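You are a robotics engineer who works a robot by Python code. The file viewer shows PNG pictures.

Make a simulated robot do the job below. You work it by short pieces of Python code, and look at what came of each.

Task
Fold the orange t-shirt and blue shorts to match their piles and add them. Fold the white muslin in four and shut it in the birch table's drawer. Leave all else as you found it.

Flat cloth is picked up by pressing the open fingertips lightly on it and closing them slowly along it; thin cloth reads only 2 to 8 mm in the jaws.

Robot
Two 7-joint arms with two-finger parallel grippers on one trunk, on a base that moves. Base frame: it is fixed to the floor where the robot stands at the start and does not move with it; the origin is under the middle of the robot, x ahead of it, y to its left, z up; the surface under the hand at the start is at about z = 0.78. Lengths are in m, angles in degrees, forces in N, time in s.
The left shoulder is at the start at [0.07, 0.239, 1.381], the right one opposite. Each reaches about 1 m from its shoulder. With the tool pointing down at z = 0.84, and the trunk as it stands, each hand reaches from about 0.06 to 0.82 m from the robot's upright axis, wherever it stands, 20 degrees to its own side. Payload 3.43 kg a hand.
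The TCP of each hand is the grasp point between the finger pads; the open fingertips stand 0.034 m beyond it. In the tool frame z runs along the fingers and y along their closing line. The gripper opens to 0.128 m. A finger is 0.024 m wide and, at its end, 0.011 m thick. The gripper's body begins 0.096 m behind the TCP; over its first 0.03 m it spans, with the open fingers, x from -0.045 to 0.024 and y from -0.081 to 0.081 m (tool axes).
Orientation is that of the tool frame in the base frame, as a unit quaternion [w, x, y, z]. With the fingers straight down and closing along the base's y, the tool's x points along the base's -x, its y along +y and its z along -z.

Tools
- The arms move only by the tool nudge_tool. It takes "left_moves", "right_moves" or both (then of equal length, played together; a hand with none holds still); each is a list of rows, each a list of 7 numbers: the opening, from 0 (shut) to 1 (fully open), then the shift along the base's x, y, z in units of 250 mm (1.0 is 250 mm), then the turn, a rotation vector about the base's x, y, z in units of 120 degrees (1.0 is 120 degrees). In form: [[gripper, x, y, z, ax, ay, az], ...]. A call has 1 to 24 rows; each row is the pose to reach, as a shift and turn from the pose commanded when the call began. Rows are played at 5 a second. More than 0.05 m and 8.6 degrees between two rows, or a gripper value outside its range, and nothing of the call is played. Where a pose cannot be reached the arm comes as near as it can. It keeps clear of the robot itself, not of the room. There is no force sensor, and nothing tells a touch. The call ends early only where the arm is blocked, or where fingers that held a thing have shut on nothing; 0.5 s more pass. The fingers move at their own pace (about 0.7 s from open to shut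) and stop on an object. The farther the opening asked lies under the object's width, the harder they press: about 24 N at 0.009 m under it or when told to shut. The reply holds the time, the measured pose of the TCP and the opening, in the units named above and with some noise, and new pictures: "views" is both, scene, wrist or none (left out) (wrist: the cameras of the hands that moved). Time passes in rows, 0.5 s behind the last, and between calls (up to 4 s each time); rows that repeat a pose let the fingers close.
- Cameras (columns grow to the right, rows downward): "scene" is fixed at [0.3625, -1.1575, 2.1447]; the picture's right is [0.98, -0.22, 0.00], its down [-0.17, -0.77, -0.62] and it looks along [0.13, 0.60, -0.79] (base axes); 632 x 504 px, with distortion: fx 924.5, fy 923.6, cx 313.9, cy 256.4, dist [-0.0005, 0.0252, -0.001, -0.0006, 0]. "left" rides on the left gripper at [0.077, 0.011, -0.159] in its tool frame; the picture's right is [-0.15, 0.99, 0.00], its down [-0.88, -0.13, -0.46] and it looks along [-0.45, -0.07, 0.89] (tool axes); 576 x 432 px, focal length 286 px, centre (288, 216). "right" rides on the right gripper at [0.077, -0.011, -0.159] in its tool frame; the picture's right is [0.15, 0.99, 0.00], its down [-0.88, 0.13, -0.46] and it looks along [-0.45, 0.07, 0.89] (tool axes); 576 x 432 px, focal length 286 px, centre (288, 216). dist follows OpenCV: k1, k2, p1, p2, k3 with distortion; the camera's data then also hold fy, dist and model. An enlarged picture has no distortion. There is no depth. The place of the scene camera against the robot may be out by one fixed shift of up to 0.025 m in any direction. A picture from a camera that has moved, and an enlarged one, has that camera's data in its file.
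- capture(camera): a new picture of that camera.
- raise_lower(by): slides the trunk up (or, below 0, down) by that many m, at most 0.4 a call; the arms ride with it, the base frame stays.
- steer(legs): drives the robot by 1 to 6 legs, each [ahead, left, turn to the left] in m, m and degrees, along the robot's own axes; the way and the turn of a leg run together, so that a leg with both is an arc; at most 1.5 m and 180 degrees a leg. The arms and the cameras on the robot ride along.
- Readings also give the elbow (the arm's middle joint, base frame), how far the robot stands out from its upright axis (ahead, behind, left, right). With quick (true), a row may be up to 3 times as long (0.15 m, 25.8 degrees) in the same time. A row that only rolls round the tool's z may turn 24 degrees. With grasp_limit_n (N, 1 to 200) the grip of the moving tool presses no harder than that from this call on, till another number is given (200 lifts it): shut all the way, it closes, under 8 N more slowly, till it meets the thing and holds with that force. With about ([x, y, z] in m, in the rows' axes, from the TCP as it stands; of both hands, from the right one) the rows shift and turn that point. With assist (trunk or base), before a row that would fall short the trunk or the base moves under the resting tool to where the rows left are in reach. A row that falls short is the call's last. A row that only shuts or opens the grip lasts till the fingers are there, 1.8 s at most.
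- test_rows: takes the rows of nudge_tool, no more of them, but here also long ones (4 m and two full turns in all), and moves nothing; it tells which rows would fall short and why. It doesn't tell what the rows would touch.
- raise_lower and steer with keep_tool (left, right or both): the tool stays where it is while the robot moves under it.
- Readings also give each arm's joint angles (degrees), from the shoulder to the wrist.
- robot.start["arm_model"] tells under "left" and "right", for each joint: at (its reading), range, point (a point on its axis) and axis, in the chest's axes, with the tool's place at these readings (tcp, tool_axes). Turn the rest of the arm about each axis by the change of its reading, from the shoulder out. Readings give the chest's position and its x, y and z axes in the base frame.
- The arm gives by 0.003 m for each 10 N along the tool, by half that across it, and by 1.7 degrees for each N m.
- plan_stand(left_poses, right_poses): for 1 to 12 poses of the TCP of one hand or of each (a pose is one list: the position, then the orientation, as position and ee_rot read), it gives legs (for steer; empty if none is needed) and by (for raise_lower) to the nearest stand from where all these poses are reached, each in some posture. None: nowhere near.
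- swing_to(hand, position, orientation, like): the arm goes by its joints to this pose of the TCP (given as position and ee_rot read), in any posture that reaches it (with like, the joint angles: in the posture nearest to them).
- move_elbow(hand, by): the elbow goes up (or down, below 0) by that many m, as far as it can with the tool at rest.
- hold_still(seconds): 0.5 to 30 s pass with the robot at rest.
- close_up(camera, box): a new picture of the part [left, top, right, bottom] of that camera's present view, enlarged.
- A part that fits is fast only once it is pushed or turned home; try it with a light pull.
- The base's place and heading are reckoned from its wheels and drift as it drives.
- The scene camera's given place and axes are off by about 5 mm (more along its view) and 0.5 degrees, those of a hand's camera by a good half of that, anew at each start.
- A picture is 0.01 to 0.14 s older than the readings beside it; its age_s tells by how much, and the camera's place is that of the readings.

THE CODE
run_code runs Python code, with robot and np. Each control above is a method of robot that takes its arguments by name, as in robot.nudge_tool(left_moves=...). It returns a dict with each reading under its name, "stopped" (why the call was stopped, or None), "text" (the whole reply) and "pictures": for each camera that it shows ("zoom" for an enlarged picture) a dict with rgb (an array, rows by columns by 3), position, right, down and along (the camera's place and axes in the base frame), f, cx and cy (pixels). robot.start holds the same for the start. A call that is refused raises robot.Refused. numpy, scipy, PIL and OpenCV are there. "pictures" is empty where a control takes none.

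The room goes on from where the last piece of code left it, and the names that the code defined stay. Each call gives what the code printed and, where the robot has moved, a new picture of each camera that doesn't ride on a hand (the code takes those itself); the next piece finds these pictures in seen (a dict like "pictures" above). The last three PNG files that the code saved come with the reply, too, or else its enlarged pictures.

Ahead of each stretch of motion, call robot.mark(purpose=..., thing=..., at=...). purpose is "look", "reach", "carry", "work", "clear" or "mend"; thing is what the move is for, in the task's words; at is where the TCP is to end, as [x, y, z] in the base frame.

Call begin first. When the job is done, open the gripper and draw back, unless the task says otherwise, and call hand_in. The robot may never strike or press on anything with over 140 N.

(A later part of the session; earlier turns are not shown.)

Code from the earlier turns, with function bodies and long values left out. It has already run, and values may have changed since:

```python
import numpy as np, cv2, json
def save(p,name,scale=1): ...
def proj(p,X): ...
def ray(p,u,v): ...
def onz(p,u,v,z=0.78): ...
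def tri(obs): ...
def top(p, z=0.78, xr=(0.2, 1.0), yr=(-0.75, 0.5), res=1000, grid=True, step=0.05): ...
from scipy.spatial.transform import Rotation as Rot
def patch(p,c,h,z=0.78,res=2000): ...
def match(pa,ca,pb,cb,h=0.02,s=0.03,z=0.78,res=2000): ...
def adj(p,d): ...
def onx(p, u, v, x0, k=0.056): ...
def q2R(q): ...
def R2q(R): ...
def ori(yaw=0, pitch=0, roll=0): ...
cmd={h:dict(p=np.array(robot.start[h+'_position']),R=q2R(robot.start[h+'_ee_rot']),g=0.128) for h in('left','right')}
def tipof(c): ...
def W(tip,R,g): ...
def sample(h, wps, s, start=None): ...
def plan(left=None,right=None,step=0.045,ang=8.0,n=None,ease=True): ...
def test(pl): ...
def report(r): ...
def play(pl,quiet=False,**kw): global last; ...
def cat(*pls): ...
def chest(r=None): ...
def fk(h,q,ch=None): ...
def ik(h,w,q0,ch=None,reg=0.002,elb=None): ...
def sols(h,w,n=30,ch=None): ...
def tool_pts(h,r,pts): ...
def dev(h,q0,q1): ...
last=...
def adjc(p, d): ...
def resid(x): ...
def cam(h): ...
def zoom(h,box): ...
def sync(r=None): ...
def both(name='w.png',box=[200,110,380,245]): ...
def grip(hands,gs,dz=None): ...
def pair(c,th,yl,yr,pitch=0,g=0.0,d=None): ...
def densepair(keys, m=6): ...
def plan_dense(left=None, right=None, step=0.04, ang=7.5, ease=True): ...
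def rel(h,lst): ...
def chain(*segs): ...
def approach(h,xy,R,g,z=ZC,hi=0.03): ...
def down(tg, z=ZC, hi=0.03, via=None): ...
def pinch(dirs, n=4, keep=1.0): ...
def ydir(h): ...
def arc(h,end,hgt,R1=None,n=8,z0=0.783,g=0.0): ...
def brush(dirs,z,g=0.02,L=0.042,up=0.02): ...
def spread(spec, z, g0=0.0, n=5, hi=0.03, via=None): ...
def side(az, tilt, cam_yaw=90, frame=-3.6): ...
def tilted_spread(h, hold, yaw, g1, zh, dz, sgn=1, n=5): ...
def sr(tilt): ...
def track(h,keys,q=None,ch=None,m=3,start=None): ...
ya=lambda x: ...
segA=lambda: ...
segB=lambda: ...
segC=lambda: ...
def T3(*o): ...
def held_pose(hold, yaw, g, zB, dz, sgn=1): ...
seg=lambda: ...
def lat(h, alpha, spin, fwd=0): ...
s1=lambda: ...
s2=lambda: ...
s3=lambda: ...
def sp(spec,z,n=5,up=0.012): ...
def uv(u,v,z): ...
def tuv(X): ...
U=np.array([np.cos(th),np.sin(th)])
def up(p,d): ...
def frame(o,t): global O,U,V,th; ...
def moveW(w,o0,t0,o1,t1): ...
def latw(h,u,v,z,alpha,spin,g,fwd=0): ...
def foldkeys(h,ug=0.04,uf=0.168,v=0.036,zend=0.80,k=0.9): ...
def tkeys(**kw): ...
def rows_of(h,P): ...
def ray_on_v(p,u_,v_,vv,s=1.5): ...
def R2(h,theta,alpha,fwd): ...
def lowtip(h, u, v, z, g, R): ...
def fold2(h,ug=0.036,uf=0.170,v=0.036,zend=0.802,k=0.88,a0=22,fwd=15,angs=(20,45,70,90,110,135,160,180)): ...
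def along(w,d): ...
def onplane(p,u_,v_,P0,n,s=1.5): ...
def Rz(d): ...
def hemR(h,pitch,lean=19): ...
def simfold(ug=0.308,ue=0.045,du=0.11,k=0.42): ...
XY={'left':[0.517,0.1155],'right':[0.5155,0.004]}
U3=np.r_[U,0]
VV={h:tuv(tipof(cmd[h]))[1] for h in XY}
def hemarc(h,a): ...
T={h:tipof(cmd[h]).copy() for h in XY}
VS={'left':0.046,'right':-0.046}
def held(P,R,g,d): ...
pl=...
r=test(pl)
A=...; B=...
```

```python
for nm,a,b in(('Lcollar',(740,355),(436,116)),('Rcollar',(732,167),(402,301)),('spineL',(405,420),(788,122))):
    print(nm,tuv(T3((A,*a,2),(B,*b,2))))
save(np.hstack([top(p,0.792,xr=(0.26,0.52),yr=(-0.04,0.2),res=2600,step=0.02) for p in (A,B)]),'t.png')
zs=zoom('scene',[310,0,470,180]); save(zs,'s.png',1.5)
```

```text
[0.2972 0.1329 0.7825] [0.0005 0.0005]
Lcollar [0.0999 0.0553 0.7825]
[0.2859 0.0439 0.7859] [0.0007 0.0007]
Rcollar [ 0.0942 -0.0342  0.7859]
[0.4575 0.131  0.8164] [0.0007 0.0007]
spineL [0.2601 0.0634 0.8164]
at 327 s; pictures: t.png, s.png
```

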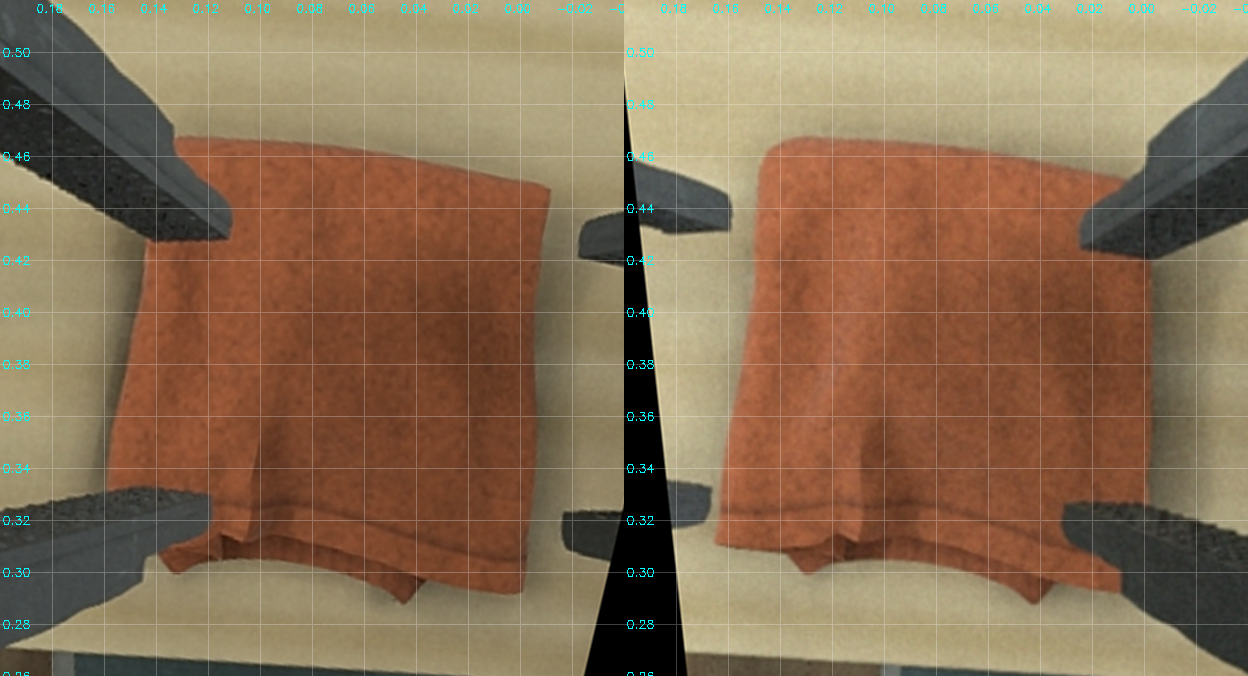

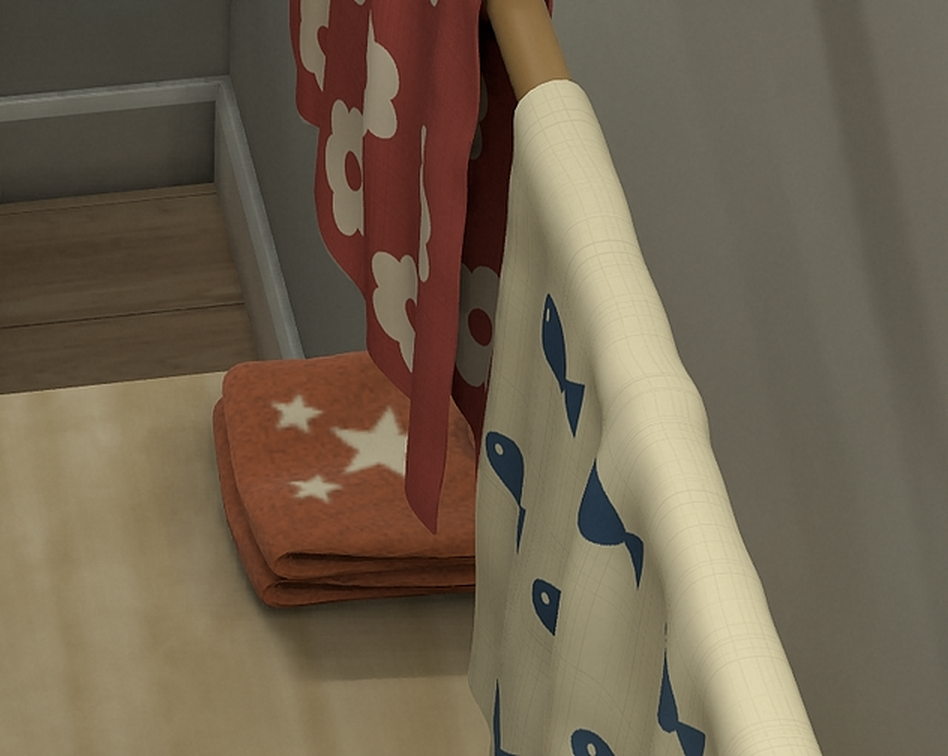

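```python
frame([0.2915,0.088],-7)
def duo(x,y,z,yaw,pitch,g=0.0,d=0.046,lean=22):
    out={}
    for h,s in(('left',1),('right',-1)):
        R=Rz(yaw)*Rot.from_rotvec([0,-np.radians(pitch),0])*ori(s*90,0,-s*lean)
        out[h]=W(np.array([x,y,z])+Rz(yaw).apply([0,s*d,0]),R,g)
    return out
def duos(keys): 
    L_=[duo(*k) for k in keys]; return {h:[k[h] for k in L_] for h in('left','right')}
g0=uv(0.162,0,0.791)
keys=[(*g0,-7,-15),(0.44,0.07,0.87,-7,-8),(0.44,0.07,0.95,-7,5),(0.52,0.11,0.975,-6,35),(0.64,0.17,0.97,-5,62),(0.75,0.21,0.967,-4,72),(0.835,0.21,0.965,-4,72),(0.80,0.213,0.925,-4,70),(0.765,0.215,0.885,-4,66),(0.725,0.218,0.835,-4,55),(0.69,0.22,0.86,-4,50)]
K=duos(keys); tkeys(**K)
for h in K: track(h,K[h])
```

```text
right hand would fall short: row 5, 6, 7, 8, 9, 10, 11 (row 5: joint 3, 5 at its end (1 is at the shoulder); short by 0.069 m and 15.0 degrees; another posture of the arm reaches the last pose; with assist the robot looks for a place from which the rows are in reach)
l [0.46 0.11 0.79] [  62.   35. -104.   92.  -87.   53.  -43.] 0.0 elb [0.39 0.46 1.2 ] wr [0.53 0.21 1.03] d 0.58
l [0.45 0.12 0.87] [  68.   42. -104.  110.  -98.   53.  -30.] 0.0 elb [0.38 0.5  1.25] wr [0.49 0.21 1.12] d 0.50
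l [0.45 0.12 0.95] [  72.   48. -101.  127. -113.   56.  -16.] 0.0 elb [0.36 0.54 1.28] wr [0.44 0.22 1.2 ] d 0.41
l [0.52 0.16 0.98] [  63.   57.  -96.  132. -152.   49.  -10.] 0.0 elb [0.3  0.59 1.26] wr [0.39 0.27 1.18] d 0.38
l [0.64 0.22 0.97] [  18.   51.  -44.  114. -163.   29.  -44.] 0.0 elb [0.18 0.56 1.12] wr [0.43 0.34 1.09] d 0.48
l [0.75 0.26 0.97] [  27.   46.  -47.   93. -163.   11.  -48.] 0.0 elb [0.23 0.53 1.11] wr [0.52 0.37 1.04] d 0.58
l [0.84 0.26 0.96] [  43.   42.  -62.   75. -157.    3.  -47.] 0.0 elb [0.31 0.5  1.14] wr [0.61 0.37 1.04] d 0.65
l [0.8  0.26 0.92] [  36.   42.  -58.   77. -159.    3.  -48.] 0.0 elb [0.28 0.51 1.12] wr [0.58 0.38 1.01] d 0.64
l [0.77 0.26 0.88] [  33.   43.  -58.   79. -159.    5.  -48.] 0.0 elb [0.26 0.51 1.11] wr [0.55 0.38 0.99] d 0.63
l [0.73 0.26 0.84] [  37.   46.  -69.   81. -151.    9.  -45.] 0.0 elb [0.27 0.53 1.13] wr [0.53 0.38 0.98] d 0.63
l [0.69 0.27 0.86] [  38.   52.  -71.   92. -147.   17.  -43.] 0.0 elb [0.26 0.56 1.16] wr [0.51 0.38 1.02] d 0.58
r [0.45 0.02 0.79] [  61.   24. -106.   94. -100.   46.  -11.] 0.0 elb [ 0.42 -0.38  1.18] wr [ 0.5  -0.09  1.03] d 0.57
r [0.43 0.02 0.87] [  67.   27. -105.  111. -114.   53.    7.] 0.0 elb [ 0.43 -0.4   1.22] wr [ 0.46 -0.08  1.12] d 0.49
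r [0.43 0.02 0.95] [  71.   27. -102.  126. -129.   65.   22.] 0.0 elb [ 0.44 -0.41  1.25] wr [ 0.4  -0.07  1.2 ] d 0.41
r [0.52 0.06 0.98] [  70.   18. -106.  126. -159.   80.   27.] 0.0 elb [ 0.46 -0.34  1.23] wr [ 0.36 -0.02  1.18] d 0.41
r [0.64 0.12 0.97] [  94.  -16. -146.  103. -163.   76.   67.] 2.25 elb [ 0.48 -0.1   1.39] wr [0.41 0.06 1.1 ] d 0.53
r [0.75 0.16 0.97] [  89.  -18. -146.   79. -163.   65.   56.] 4.33 elb [ 0.47 -0.09  1.34] wr [0.5  0.12 1.07] d 0.64
r [0.83 0.16 0.96] [  84.  -18. -146.   59. -163.   49.   50.] 4.4 elb [ 0.47 -0.09  1.31] wr [0.59 0.12 1.07] d 0.70
r [0.8  0.17 0.92] [  81.  -18. -146.   61. -163.   52.   51.] 4.65 elb [ 0.46 -0.09  1.29] wr [0.56 0.12 1.04] d 0.69
r [0.76 0.17 0.88] [  78.  -18. -146.   63. -163.   53.   52.] 4.59 elb [ 0.46 -0.09  1.27] wr [0.53 0.12 1.02] d 0.69
r [0.72 0.17 0.84] [  76.  -17. -146.   65. -163.   47.   54.] 3.83 elb [ 0.46 -0.1   1.26] wr [0.52 0.11 1.  ] d 0.68
r [0.69 0.17 0.86] [  82.  -15. -146.   77. -163.   50.   60.] 2.08 elb [ 0.47 -0.1   1.3 ] wr [0.49 0.1  1.03] d 0.64
at 327 s; pictures: scene
```

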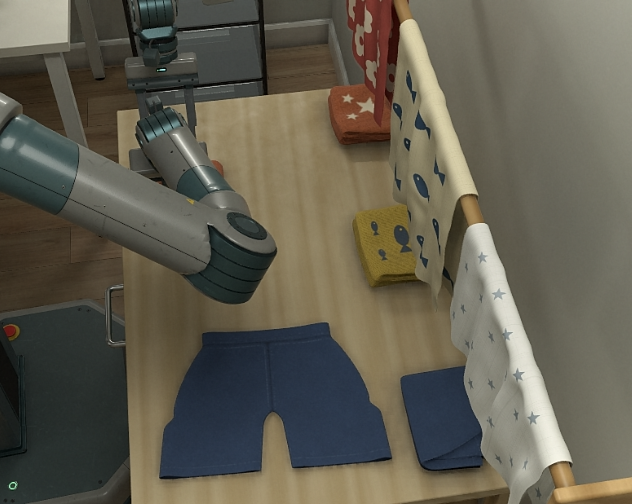

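```python
def duo(x,y,z,yaw,pitch,g=0.0,d=0.046):
    out={}
    for h,s in(('left',1),('right',-1)):
        R=Rz(yaw)*Rot.from_rotvec([0,-np.radians(pitch),0])*ori(s*90,0,-s*LEAN[h])
        out[h]=W(np.array([x,y,z])+Rz(yaw).apply([0,s*d,0]),R,g)
    return out
for ln in (30,38,45):
    LEAN={'left':15,'right':ln}
    K=duos(keys); print(ln); tkeys(**K)
LEAN={'left':15,'right':30}; K=duos(keys); sols('right',K['right'][6],n=25)
```

```text
30
right hand would fall short: row 5, 6, 7, 8, 9, 10, 11 (row 5: joint 5 at its end (1 is at the shoulder); short by 0.128 m and 27.0 degrees; another posture of the arm reaches the last pose; with assist the robot looks for a place from which the rows are in reach)
38
right hand would fall short: row 5, 6, 7, 8, 9, 10, 11 (row 5: joint 5 at its end (1 is at the shoulder); short by 0.113 m and 23.0 degrees; another posture of the arm reaches the last pose; with assist the robot looks for a place from which the rows are in reach)
45
every row is in reach
[ 28. -21. -13.  62.   7. -21.  80.] [ 0.29 -0.08  1.05]
[ 28. -22. -10.  62.   9. -21.  75.] [ 0.28 -0.07  1.05]
[ 28. -22. -10.  62.   9. -21.  75.] [ 0.28 -0.07  1.05]
[ 28. -22. -10.  62.   9. -21.  75.] [ 0.28 -0.07  1.05]
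[ 36.  -6. -44.  62. 163.  23. -41.] [ 0.34 -0.17  1.05]
[ 43.  -1. -61.  62. -24. -27. 164.] [ 0.38 -0.2   1.08]
[ 46.   1. -67.  62. -25. -28. 171.] [ 0.39 -0.21  1.09]
[  54.    3.  -83.   62.  -26.  -32. -171.] [ 0.42 -0.22  1.13]
[ 57.   3. -91.  62. 154.  34.  17.] [ 0.43 -0.23  1.15]
[  59.    3.  -94.   62.  -25.  -35. -160.] [ 0.44 -0.23  1.16]
at 327 s; pictures: scene
```

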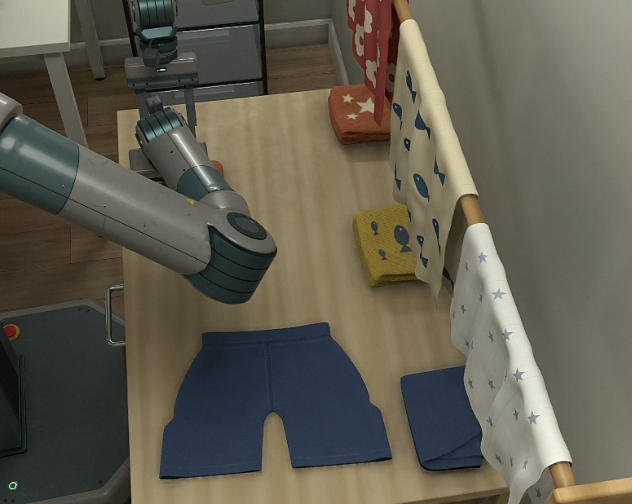

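```python
for ln in (40,45):
    LEAN={'left':15,'right':ln}; K=duos(keys); print(ln); track('right',K['right'])
LEAN={'left':15,'right':45}; K=duos(keys); track('left',K['left'])
pl=plan(**K); print(len(pl['left'])); test(pl)
```

```text
40
r [0.45 0.02 0.79] [  54.   32. -103.   94.  -91.   30.  -28.] 0.0 elb [ 0.38 -0.43  1.15] wr [ 0.48 -0.16  0.99] d 0.57
r [0.43 0.02 0.87] [  57.   36.  -99.  112. -115.   36.   -5.] 0.0 elb [ 0.37 -0.47  1.18] wr [ 0.44 -0.15  1.07] d 0.49
r [0.43 0.02 0.95] [  57.   39.  -92.  127. -135.   49.    9.] 0.0 elb [ 0.37 -0.48  1.19] wr [ 0.4  -0.15  1.16] d 0.41
r [0.52 0.06 0.98] [  39.   30.  -74.  126. -163.   61.   -8.] 0.0 elb [ 0.32 -0.42  1.09] wr [ 0.38 -0.1   1.14] d 0.41
r [0.64 0.12 0.97] [   2.  -20.  -12.  104. -161.   51. -111.] 0.39 elb [ 0.11 -0.08  0.98] wr [ 0.44 -0.03  1.07] d 0.53
r [0.75 0.16 0.97] [  17.  -17.  -15.   79. -152.   31. -119.] 0.0 elb [ 0.22 -0.1   1.  ] wr [0.54 0.   1.03] d 0.63
r [0.83 0.16 0.96] [  31.  -15.  -16.   59. -140.   23. -124.] 0.0 elb [ 0.31 -0.12  1.04] wr [0.62 0.   1.03] d 0.70
r [0.8  0.17 0.92] [  26.  -15.  -17.   61. -140.   22. -124.] 0.0 elb [ 0.28 -0.12  1.03] wr [0.59 0.01 1.  ] d 0.69
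r [0.76 0.17 0.88] [  21.  -15.  -16.   63. -142.   24. -122.] 0.0 elb [ 0.25 -0.11  1.01] wr [0.56 0.01 0.97] d 0.69
r [0.72 0.17 0.84] [  18.  -18.  -12.   65. -150.   32. -115.] 0.0 elb [ 0.22 -0.1   1.01] wr [0.54 0.01 0.95] d 0.68
r [0.69 0.17 0.86] [  13.  -21.  -10.   77. -159.   44. -108.] 0.0 elb [ 0.19 -0.08  1.  ] wr [0.52 0.01 0.99] d 0.64
45
r [0.45 0.02 0.79] [ 50.  33. -98.  94. -85.  28. -38.] 0.0 elb [ 0.36 -0.45  1.14] wr [ 0.47 -0.17  0.98] d 0.58
r [0.43 0.02 0.87] [  52.   39.  -95.  111. -112.   32.  -12.] 0.0 elb [ 0.35 -0.48  1.16] wr [ 0.44 -0.17  1.06] d 0.49
r [0.43 0.02 0.95] [  51.   41.  -87.  126. -134.   44.    3.] 0.0 elb [ 0.34 -0.5   1.17] wr [ 0.39 -0.16  1.14] d 0.41
r [0.52 0.06 0.98] [  42.   33.  -78.  125. -163.   51.   -6.] 0.0 elb [ 0.33 -0.45  1.11] wr [ 0.39 -0.11  1.13] d 0.42
r [0.64 0.12 0.97] [  15.    6.  -39.  103. -163.   39.  -71.] 0.0 elb [ 0.2  -0.27  0.97] wr [ 0.45 -0.05  1.06] d 0.53
r [0.75 0.16 0.97] [  28.    2.  -44.   78. -159.   19.  -77.] 0.0 elb [ 0.3  -0.23  1.02] wr [ 0.55 -0.01  1.03] d 0.64
r [0.83 0.16 0.96] [  44.    2.  -56.   56. -145.    7.  -75.] 0.0 elb [ 0.38 -0.22  1.08] wr [ 0.64 -0.01  1.02] d 0.71
r [0.8  0.17 0.92] [  38.    2.  -54.   59. -149.    8.  -76.] 0.0 elb [ 0.35 -0.22  1.06] wr [ 0.6  -0.01  0.99] d 0.70
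r [0.76 0.17 0.88] [  33.    2.  -52.   61. -150.    9.  -76.] 0.0 elb [ 0.32 -0.22  1.04] wr [ 0.57 -0.01  0.96] d 0.69
r [0.72 0.17 0.84] [  31.    2.  -53.   62. -146.   16.  -73.] 0.0 elb [ 0.31 -0.23  1.02] wr [ 0.55 -0.01  0.94] d 0.69
r [0.69 0.17 0.86] [  26.    3.  -48.   75. -152.   28.  -68.] 0.0 elb [ 0.28 -0.23  1.01] wr [ 0.53 -0.01  0.98] d 0.65
l [0.46 0.11 0.79] [  65.   32. -107.   93.  -92.   58.  -36.] 0.0 elb [0.41 0.44 1.21] wr [0.53 0.18 1.04] d 0.58
l [0.45 0.12 0.87] [  71.   38. -106.  111. -102.   59.  -23.] 0.0 elb [0.4  0.48 1.25] wr [0.49 0.18 1.13] d 0.49
l [0.45 0.12 0.95] [  75.   43. -104.  128. -116.   63.   -9.] 0.0 elb [0.39 0.51 1.29] wr [0.43 0.19 1.21] d 0.40
l [0.52 0.16 0.98] [  67.   53. -101.  134. -156.   60.   -3.] 0.0 elb [0.33 0.57 1.27] wr [0.38 0.24 1.19] d 0.37
l [0.64 0.22 0.97] [   8.   38.  -27.  118. -163.   43.  -59.] 0.0 elb [0.15 0.5  1.04] wr [0.42 0.31 1.09] d 0.46
l [0.75 0.26 0.97] [  17.   36.  -30.   97. -161.   23.  -64.] 0.0 elb [0.2  0.48 1.05] wr [0.51 0.34 1.05] d 0.56
l [0.84 0.26 0.96] [  31.   34.  -39.   80. -153.   16.  -67.] 0.0 elb [0.28 0.46 1.08] wr [0.6  0.34 1.05] d 0.63
l [0.8  0.26 0.92] [  26.   34.  -37.   82. -155.   16.  -66.] 0.0 elb [0.25 0.47 1.06] wr [0.56 0.35 1.01] d 0.62
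l [0.77 0.26 0.88] [  21.   35.  -37.   84. -156.   17.  -66.] 0.0 elb [0.23 0.47 1.05] wr [0.54 0.35 0.99] d 0.62
l [0.73 0.26 0.84] [  21.   38.  -41.   86. -150.   25.  -65.] 0.0 elb [0.22 0.49 1.06] wr [0.52 0.35 0.98] d 0.61
l [0.69 0.27 0.86] [  20.   42.  -40.   96. -149.   35.  -61.] 0.0 elb [0.21 0.51 1.08] wr [0.5  0.35 1.03] d 0.57
25
25 rows: every row is in reach
at 327 s; pictures: scene
```

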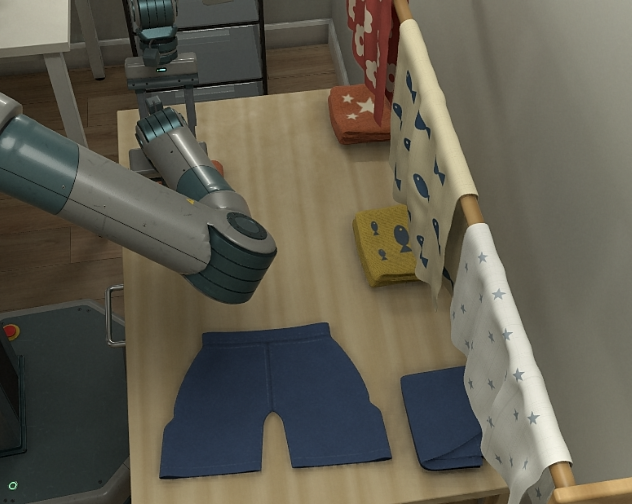

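```python
LEAN={'left':18,'right':42}; U3=np.r_[U,0]
keys=[(*g0,-7,-15),(0.44,0.07,0.87,-7,-8),(0.45,0.07,0.95,-7,4),(0.54,0.11,0.972,-6,26),(0.65,0.17,0.97,-5,50),(0.75,0.21,0.967,-4,69),(0.835,0.21,0.965,-4,72),(0.80,0.213,0.925,-4,70),(0.765,0.215,0.885,-4,66),(0.725,0.218,0.835,-4,55),(0.69,0.22,0.86,-4,50)]
r0=test(plan(**duos(keys)))
robot.mark(purpose='reach',thing='orange t-shirt, spine of the packet',at=uv(0.17,0.056,0.825))
RG={h:duo(0,0,0,-7,-14)[h]['R'] for h in LEAN}; ZN={'left':0.7925,'right':0.7965}; VS={'left':0.046,'right':-0.044}
UN={'left':0.146,'right':0.143}
pl=plan(**{h:[held(uv(UN[h],VS[h],ZN[h]+0.04),RG[h],0.04,U3),held(uv(UN[h],VS[h],ZN[h]+0.012),RG[h],0.038,U3)] for h in LEAN})
for h in LEAN: pl[h]+=[held(uv(UN[h],VS[h],ZN[h]+dz),RG[h],0.038,U3) for dz in (0.005,0.0)]
r=test(pl)
if 'every row' in r['text'] and 'every row' in r0['text']:
    play(pl); za,zb=both(box=[190,110,390,260])
```

```text
24 rows: every row is in reach
7 rows: every row is in reach
left tip [0.4595 0.1131 0.7908] err mm [-0.7 -0.5  2.8] deg 0.2 gap 0.0386 elbow [0.407, 0.45, 1.217] q [65.6, 33.5, -108.9, 93.9, -90.1, 53.0, -38.2]
right tip [0.4469 0.0235 0.795 ] err mm [ 0.4 -1.3  3. ] deg 0.3 gap 0.0394 elbow [0.394, -0.434, 1.178] q [59.7, 31.0, -111.4, 96.0, -87.4, 20.6, -28.3]
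t 328.7 stopped None chest [0.0036, -0.0, 1.3811]
at 329 s; pictures: scene, w.png
```

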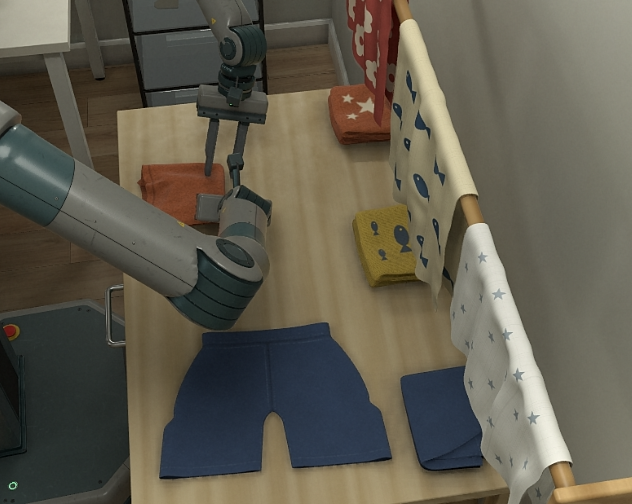

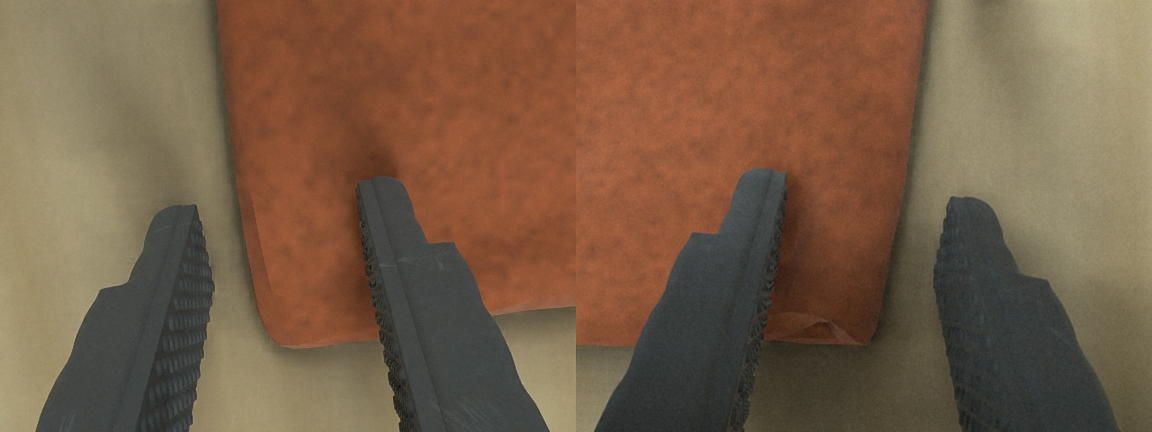

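```python
pl={h:[held(uv(UN[h],VS[h],ZN[h]+0.001),duo(0,0,0,-7,p)[h]['R'],g,U3) for g,p in((0.031,-17),(0.023,-21),(0.015,-24),(0.008,-24),(0.0,-24))] for h in LEAN}
play(pl); za,zb=both(box=[190,110,390,260])
ok=last['left_finger_gap']>0.003 and last['right_finger_gap']>0.003
if ok:
    robot.mark(purpose='carry',thing='orange t-shirt, to the orange pile',at=[0.70,0.26,0.85])
    pl=plan(**duos([(0.436,0.07,0.83,-7,-18),(0.43,0.07,0.885,-7,-8),(0.445,0.07,0.955,-7,4),(0.54,0.11,0.975,-6,26),(0.62,0.16,0.972,-5,44)]),step=0.035)
    r=test(pl)
    if 'every row' in r['text']:
        play(pl); A=cam('left'); B=cam('right'); save(B,'r.png',2); zs=zoom('scene',[200,0,440,200]); save(zs,'s.png',1.5)
```

```text
left tip [0.4413 0.1152 0.7934] err mm [-0.5 -0.7 -0.2] deg 0.6 gap 0.0059 elbow [0.4131, 0.434, 1.211] q [65.2, 31.1, -108.5, 87.9, -78.6, 60.1, -43.9]
right tip [0.4279 0.0259 0.7977] err mm [-0.2 -1.   0.3] deg 0.2 gap 0.007 elbow [0.384, -0.434, 1.161] q [56.4, 31.1, -106.0, 93.1, -72.9, 29.2, -37.6]
t 330.4 stopped None chest [0.0056, 0.0001, 1.3805]
12 rows: every row is in reach
left tip [0.6229 0.2062 0.9716] err mm [-0.8  0.5 -0.2] deg 0.7 gap 0.0057 elbow [0.306, 0.585, 1.282] q [68.5, 57.7, -101.2, 120.3, -159.2, 40.2, -8.1]
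right tip [0.616  0.1143 0.9716] err mm [ 0.1  0.2 -0.3] deg 0.2 gap 0.0065 elbow [0.348, -0.372, 1.082] q [41.4, 22.1, -71.1, 108.9, -164.3, 50.0, -18.4]
t 334.4 stopped None chest [0.005, 0.0015, 1.3808]
at 336 s; pictures: scene, w.png, r.png, s.png
```

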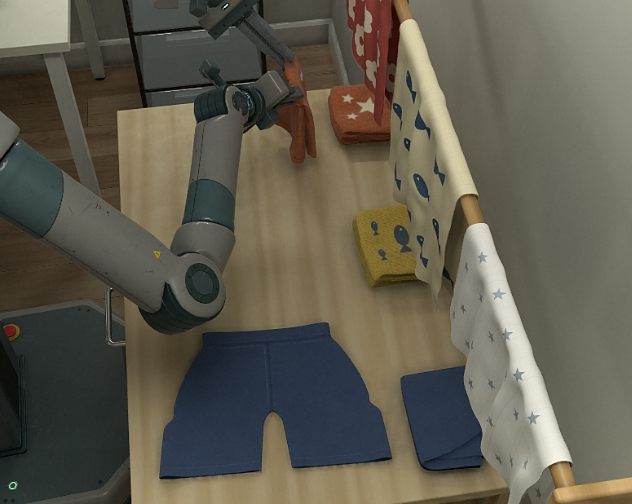

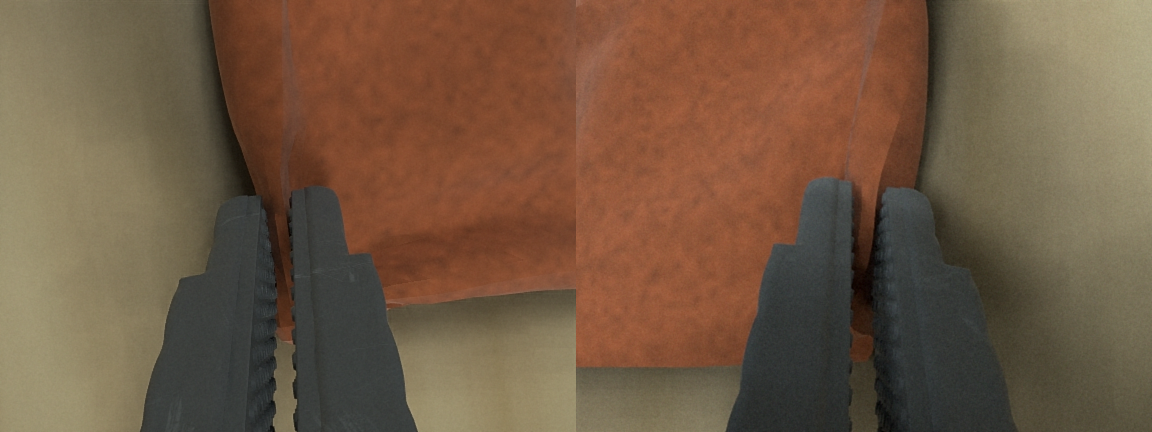

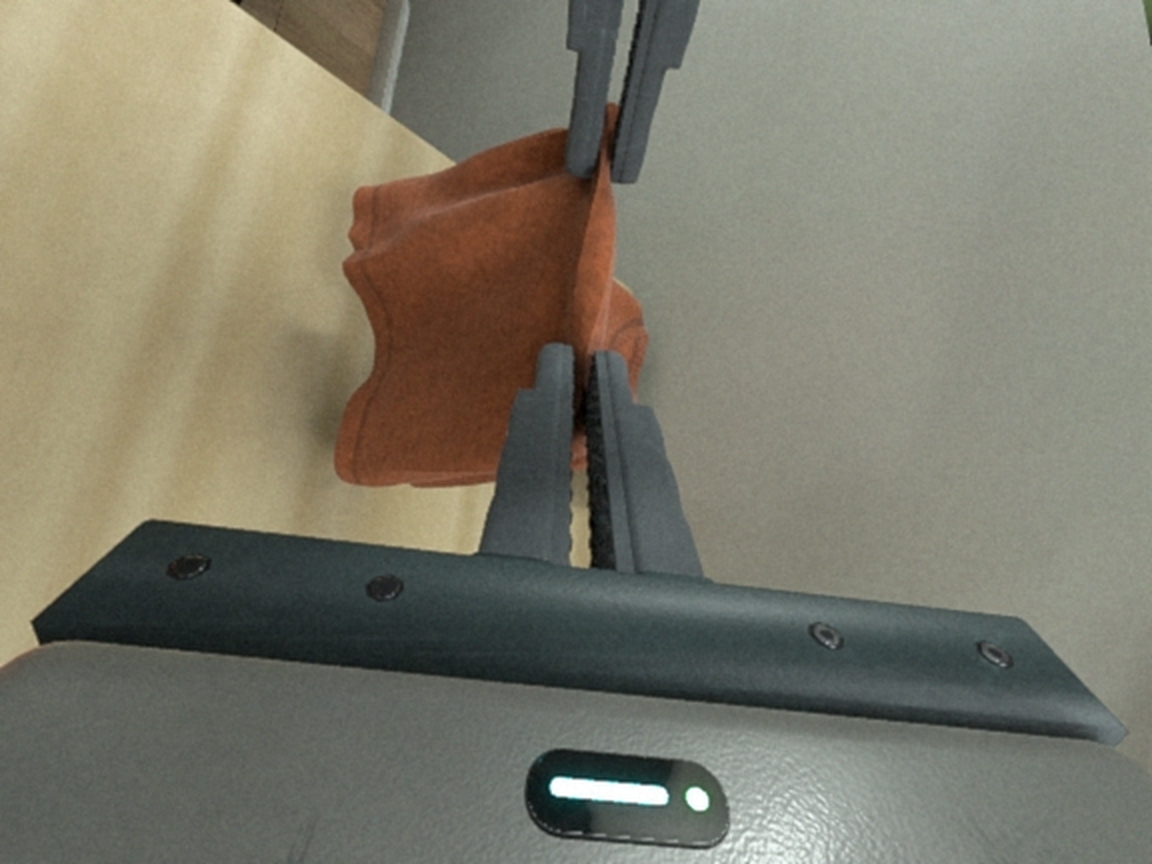

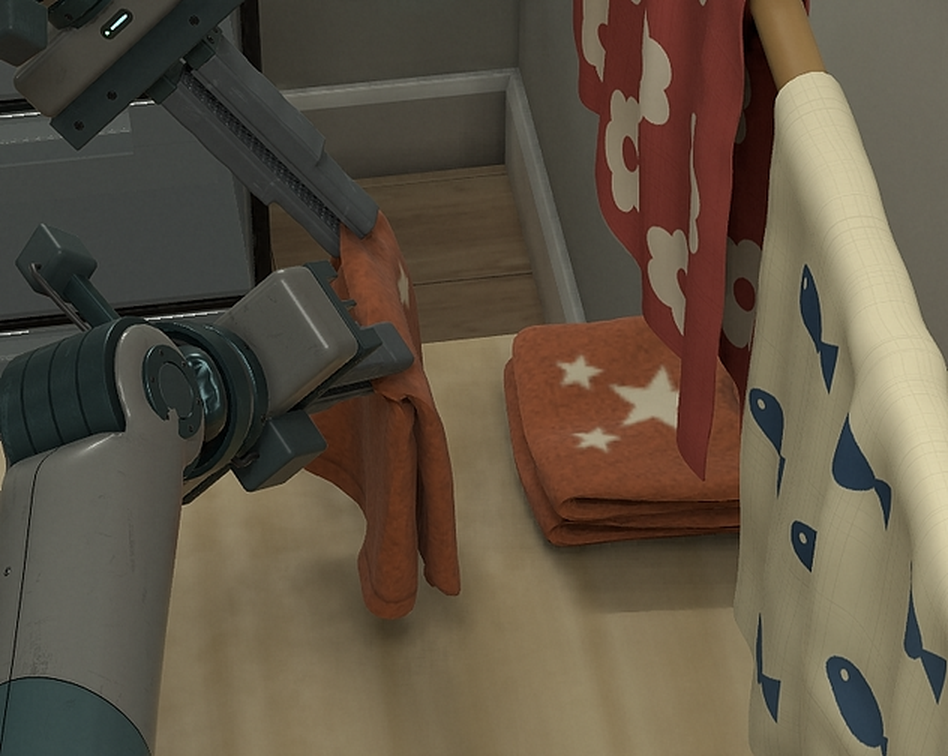

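```python
save(A,'l.png',2)
print('hemR',T3((B,340,472,2),(zs,385,615,1.5)))
def ray_on_y(p,u_,v_,yy,s=1.5):
    c=np.array(p['position']); a=onz(p,u_/s,v_/s,0.70); k=(yy-c[1])/(a[1]-c[1]); return (c+(a-c)*k).round(4)
print([ray_on_y(zs,458,595,yy) for yy in (0.09,0.10,0.12)])
save(top(zs,0.813,xr=(0.66,0.92),yr=(0.10,0.34),res=2500,step=0.02),'t.png')
```

```text
[0.6098 0.0863 0.8172] [0.0003 0.0003]
hemR [0.60984096 0.08633375 0.81715799]
[array([0.6496, 0.09  , 0.8198]), array([0.6519, 0.1   , 0.8091]), array([0.6564, 0.12  , 0.7879])]
at 336 s; pictures: l.png, t.png
```

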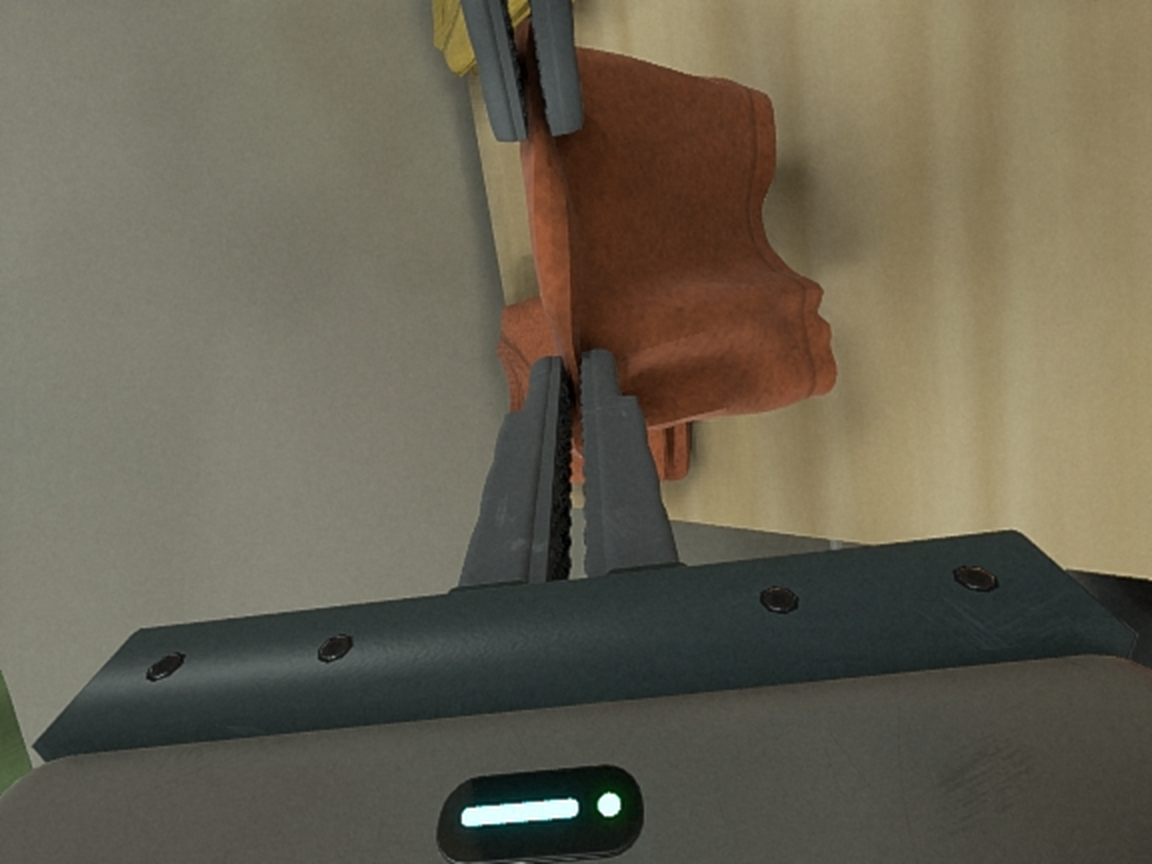

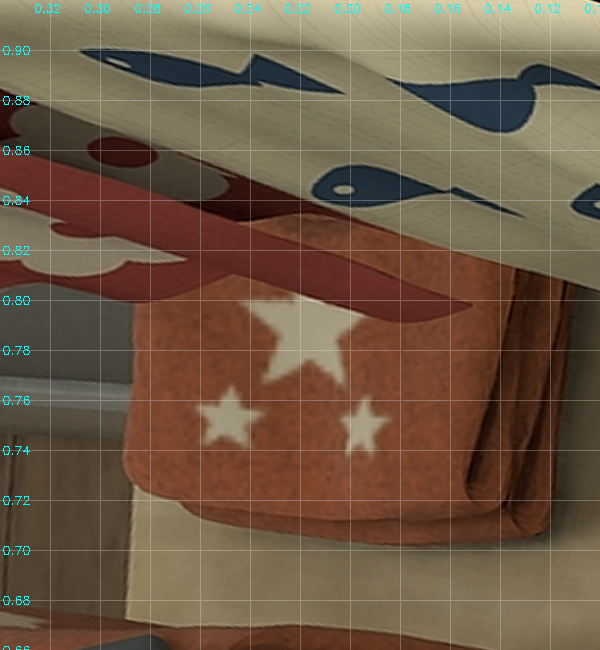

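```python
print('skirting',onz(zs,505/1.5,135/1.5,0.0),onz(zs,550/1.5,315/1.5,0.0))
print('red bottom',[onx(zs,705/1.5,480/1.5,x).round(3) for x in (0.67,0.69)],[onx(zs,582/1.5,105/1.5,x).round(3) for x in (0.68,0.70)],[onx(zs,610/1.5,225/1.5,x).round(3) for x in (0.68,0.70)])
k2=[(0.68,0.195,0.985,-4.5,58),(0.76,0.211,0.99,-4,71),(0.855,0.209,0.988,-4,74)]
k3=[(0.85,0.209,0.968,-4,74),(0.815,0.211,0.945,-4,72),(0.775,0.214,0.90,-4,68),(0.742,0.216,0.86,-4,62),(0.725,0.218,0.835,-4,55)]
r=test(plan(**duos(k2+k3)))
```

```text
skirting [0.99666328 1.44212199 0.        ] [0.97963359 1.1863556  0.        ]
red bottom [array([ 0.654, -0.292,  1.264]), array([ 0.678, -0.218,  1.189])] [array([ 0.679, -0.01 ,  1.207]), array([0.705, 0.083, 1.13 ])] [array([ 0.676, -0.074,  1.196]), array([0.701, 0.014, 1.119])]
12 rows: every row is in reach
at 340 s; pictures: scene
```

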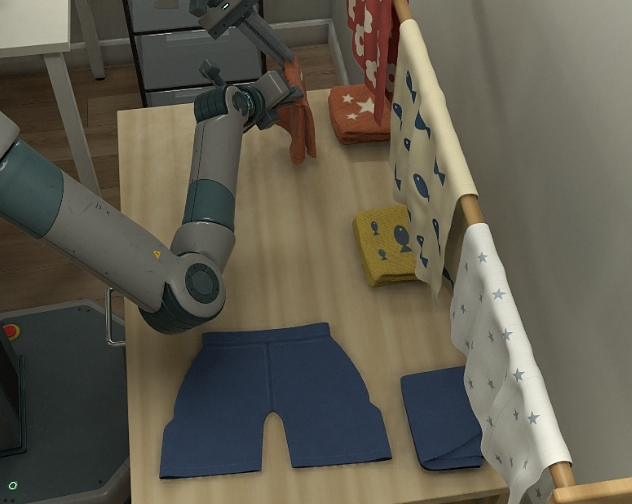

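```python
pl=plan(**duos(k2),step=0.035)
play(pl); A=cam('left'); B=cam('right'); save(A,'l.png',2); save(B,'r.png',2); zs=zoom('scene',[280,0,470,170]); save(zs,'s.png',1.5)
```

```text
left tip [0.8575 0.255  0.9875] err mm [-0.6  0.2 -0.2] deg 0.6 gap 0.0054 elbow [0.302, 0.478, 1.11] q [37.0, 37.0, -46.6, 77.5, -145.0, 11.4, -68.8]
right tip [0.8523 0.1624 0.9885] err mm [ 0.4 -0.6  0.5] deg 0.3 gap 0.0065 elbow [0.3609, -0.192, 1.069] q [39.7, -3.5, -40.8, 57.8, -144.4, 13.6, -92.7]
t 347.2 stopped None chest [0.0059, 0.0021, 1.3811]
at 348 s; pictures: scene, l.png, r.png, s.png
```

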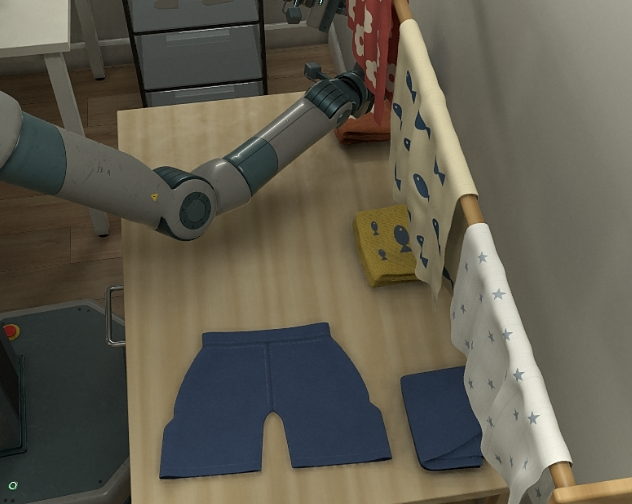

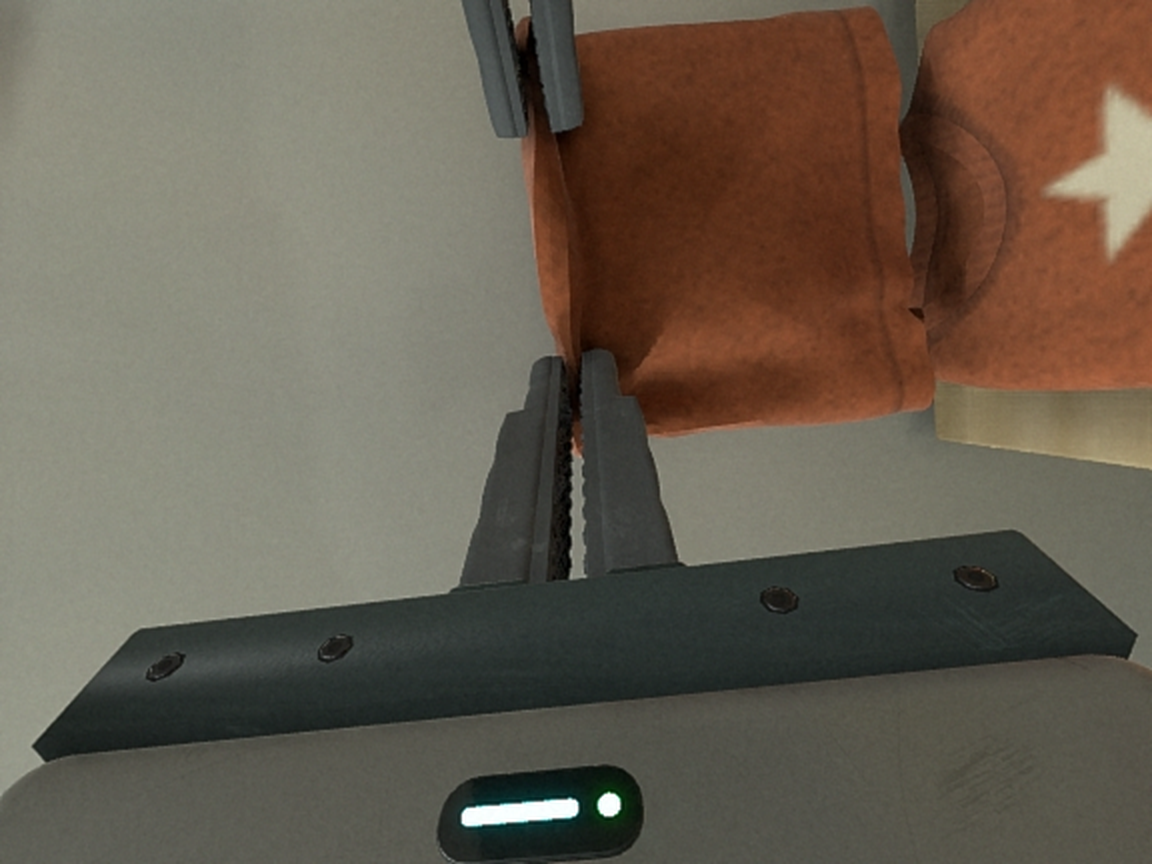

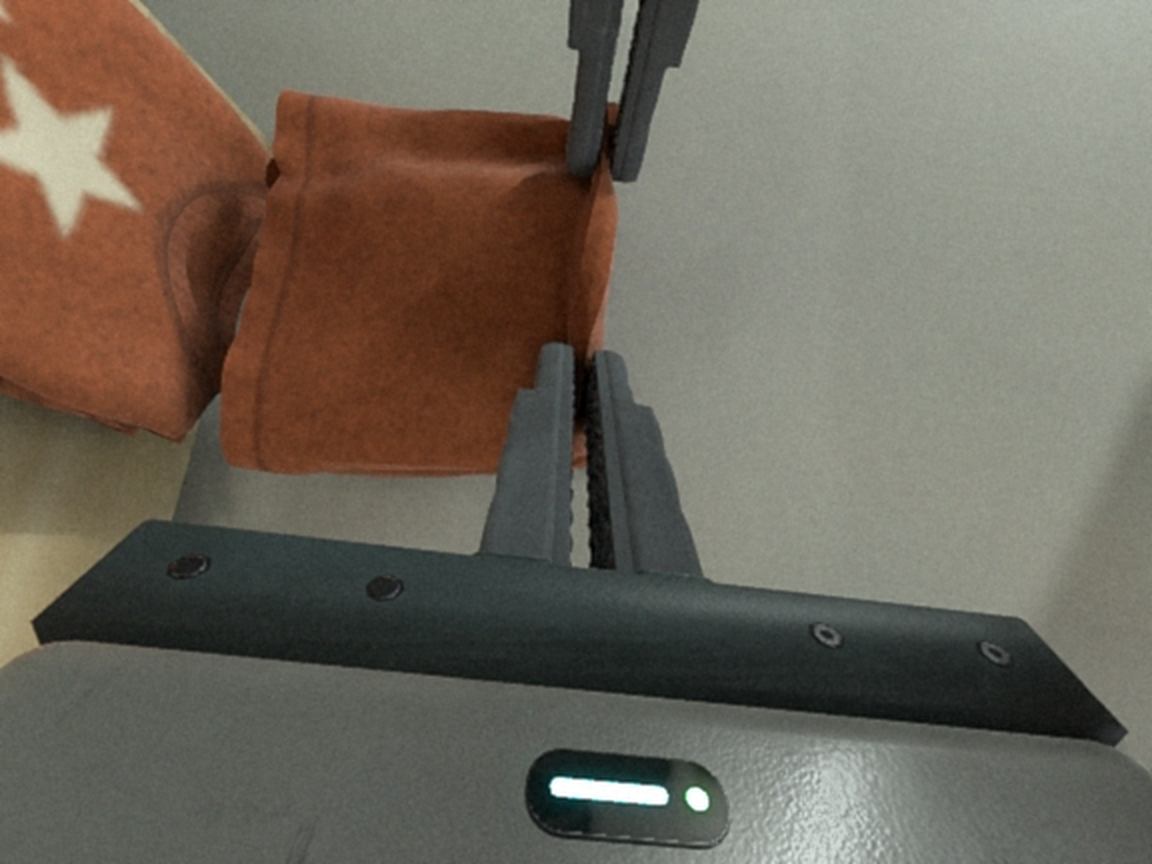

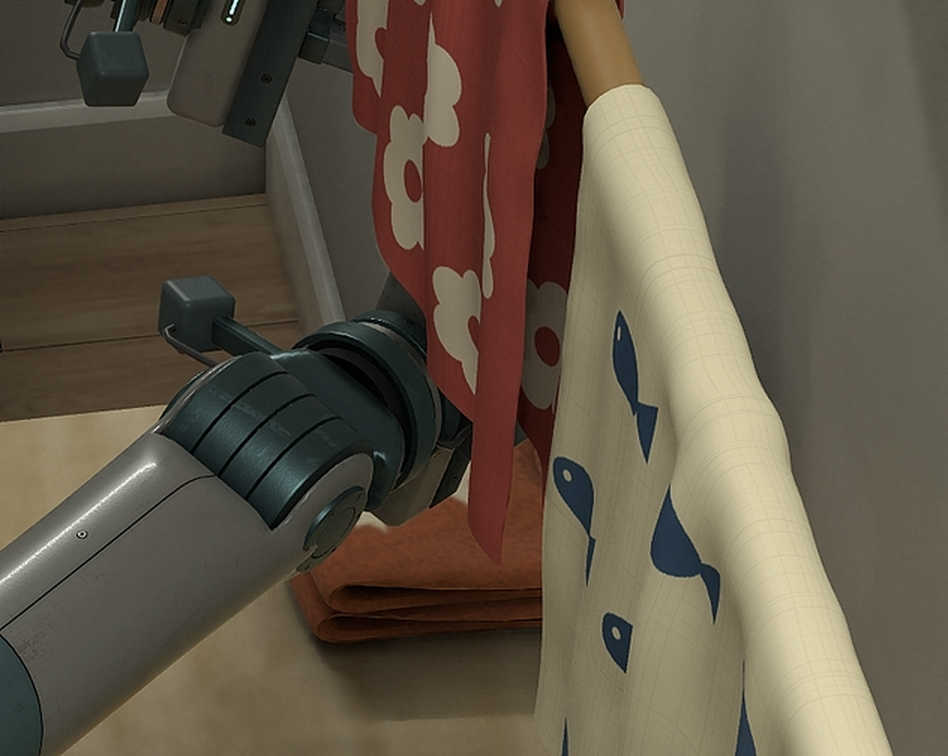

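```python
for nm,a,b in(('hemL',(930,405),(281,93)),('hemR',(875,10),(226,462)),('hemnotch',(912,308),(277,165)),('star tip',(1043,192),(140,209)),('star L',(1110,262),(113,107)),('star R',(1108,85),(67,237))):
    print(nm,end=' ');T3((A,*a,2),(B,*b,2))
```

```text
hemL [0.8437 0.2835 0.8478] [0.0011 0.0011]
hemR [0.8612 0.1229 0.8403] [0.0012 0.0012]
hemnotch [0.8392 0.2448 0.8569] [0.0003 0.0003]
star tip [0.8175 0.2123 0.8199] [0.0009 0.0009]
star L [0.799  0.2413 0.82  ] [0.0011 0.0011]
star R [0.7952 0.1878 0.8215] [0.0014 0.0014]
at 348 s; pictures: none, as the robot has not moved
```

```python
k3=[(0.872,0.214,0.972,-4,74),(0.868,0.215,0.953,-4,74),(0.835,0.217,0.938,-4,73),(0.795,0.219,0.915,-4,70)]
pl=plan(**duos(k3),step=0.018)
r=test(pl)
if 'every row' in r['text']:
    play(pl); A=cam('left'); B=cam('right'); save(A,'l.png',2); save(B,'r.png',2); zs=zoom('scene',[280,30,440,170]); save(zs,'s.png',1.5)
```

```text
8 rows: every row is in reach
left tip [0.7976 0.2649 0.9141] err mm [-0.5  0.1 -0.9] deg 0.2 gap 0.0054 elbow [0.25, 0.481, 1.075] q [26.5, 37.2, -41.1, 80.4, -143.0, 11.1, -75.2]
right tip [0.7926 0.1722 0.9157] err mm [ 0.8 -0.9  0.6] deg 0.2 gap 0.0065 elbow [0.309, -0.183, 1.029] q [30.7, -4.9, -38.0, 60.5, -145.8, 13.2, -96.4]
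t 350.0 stopped None chest [0.0053, 0.0021, 1.3807]
at 351 s; pictures: scene, l.png, r.png, s.png
```

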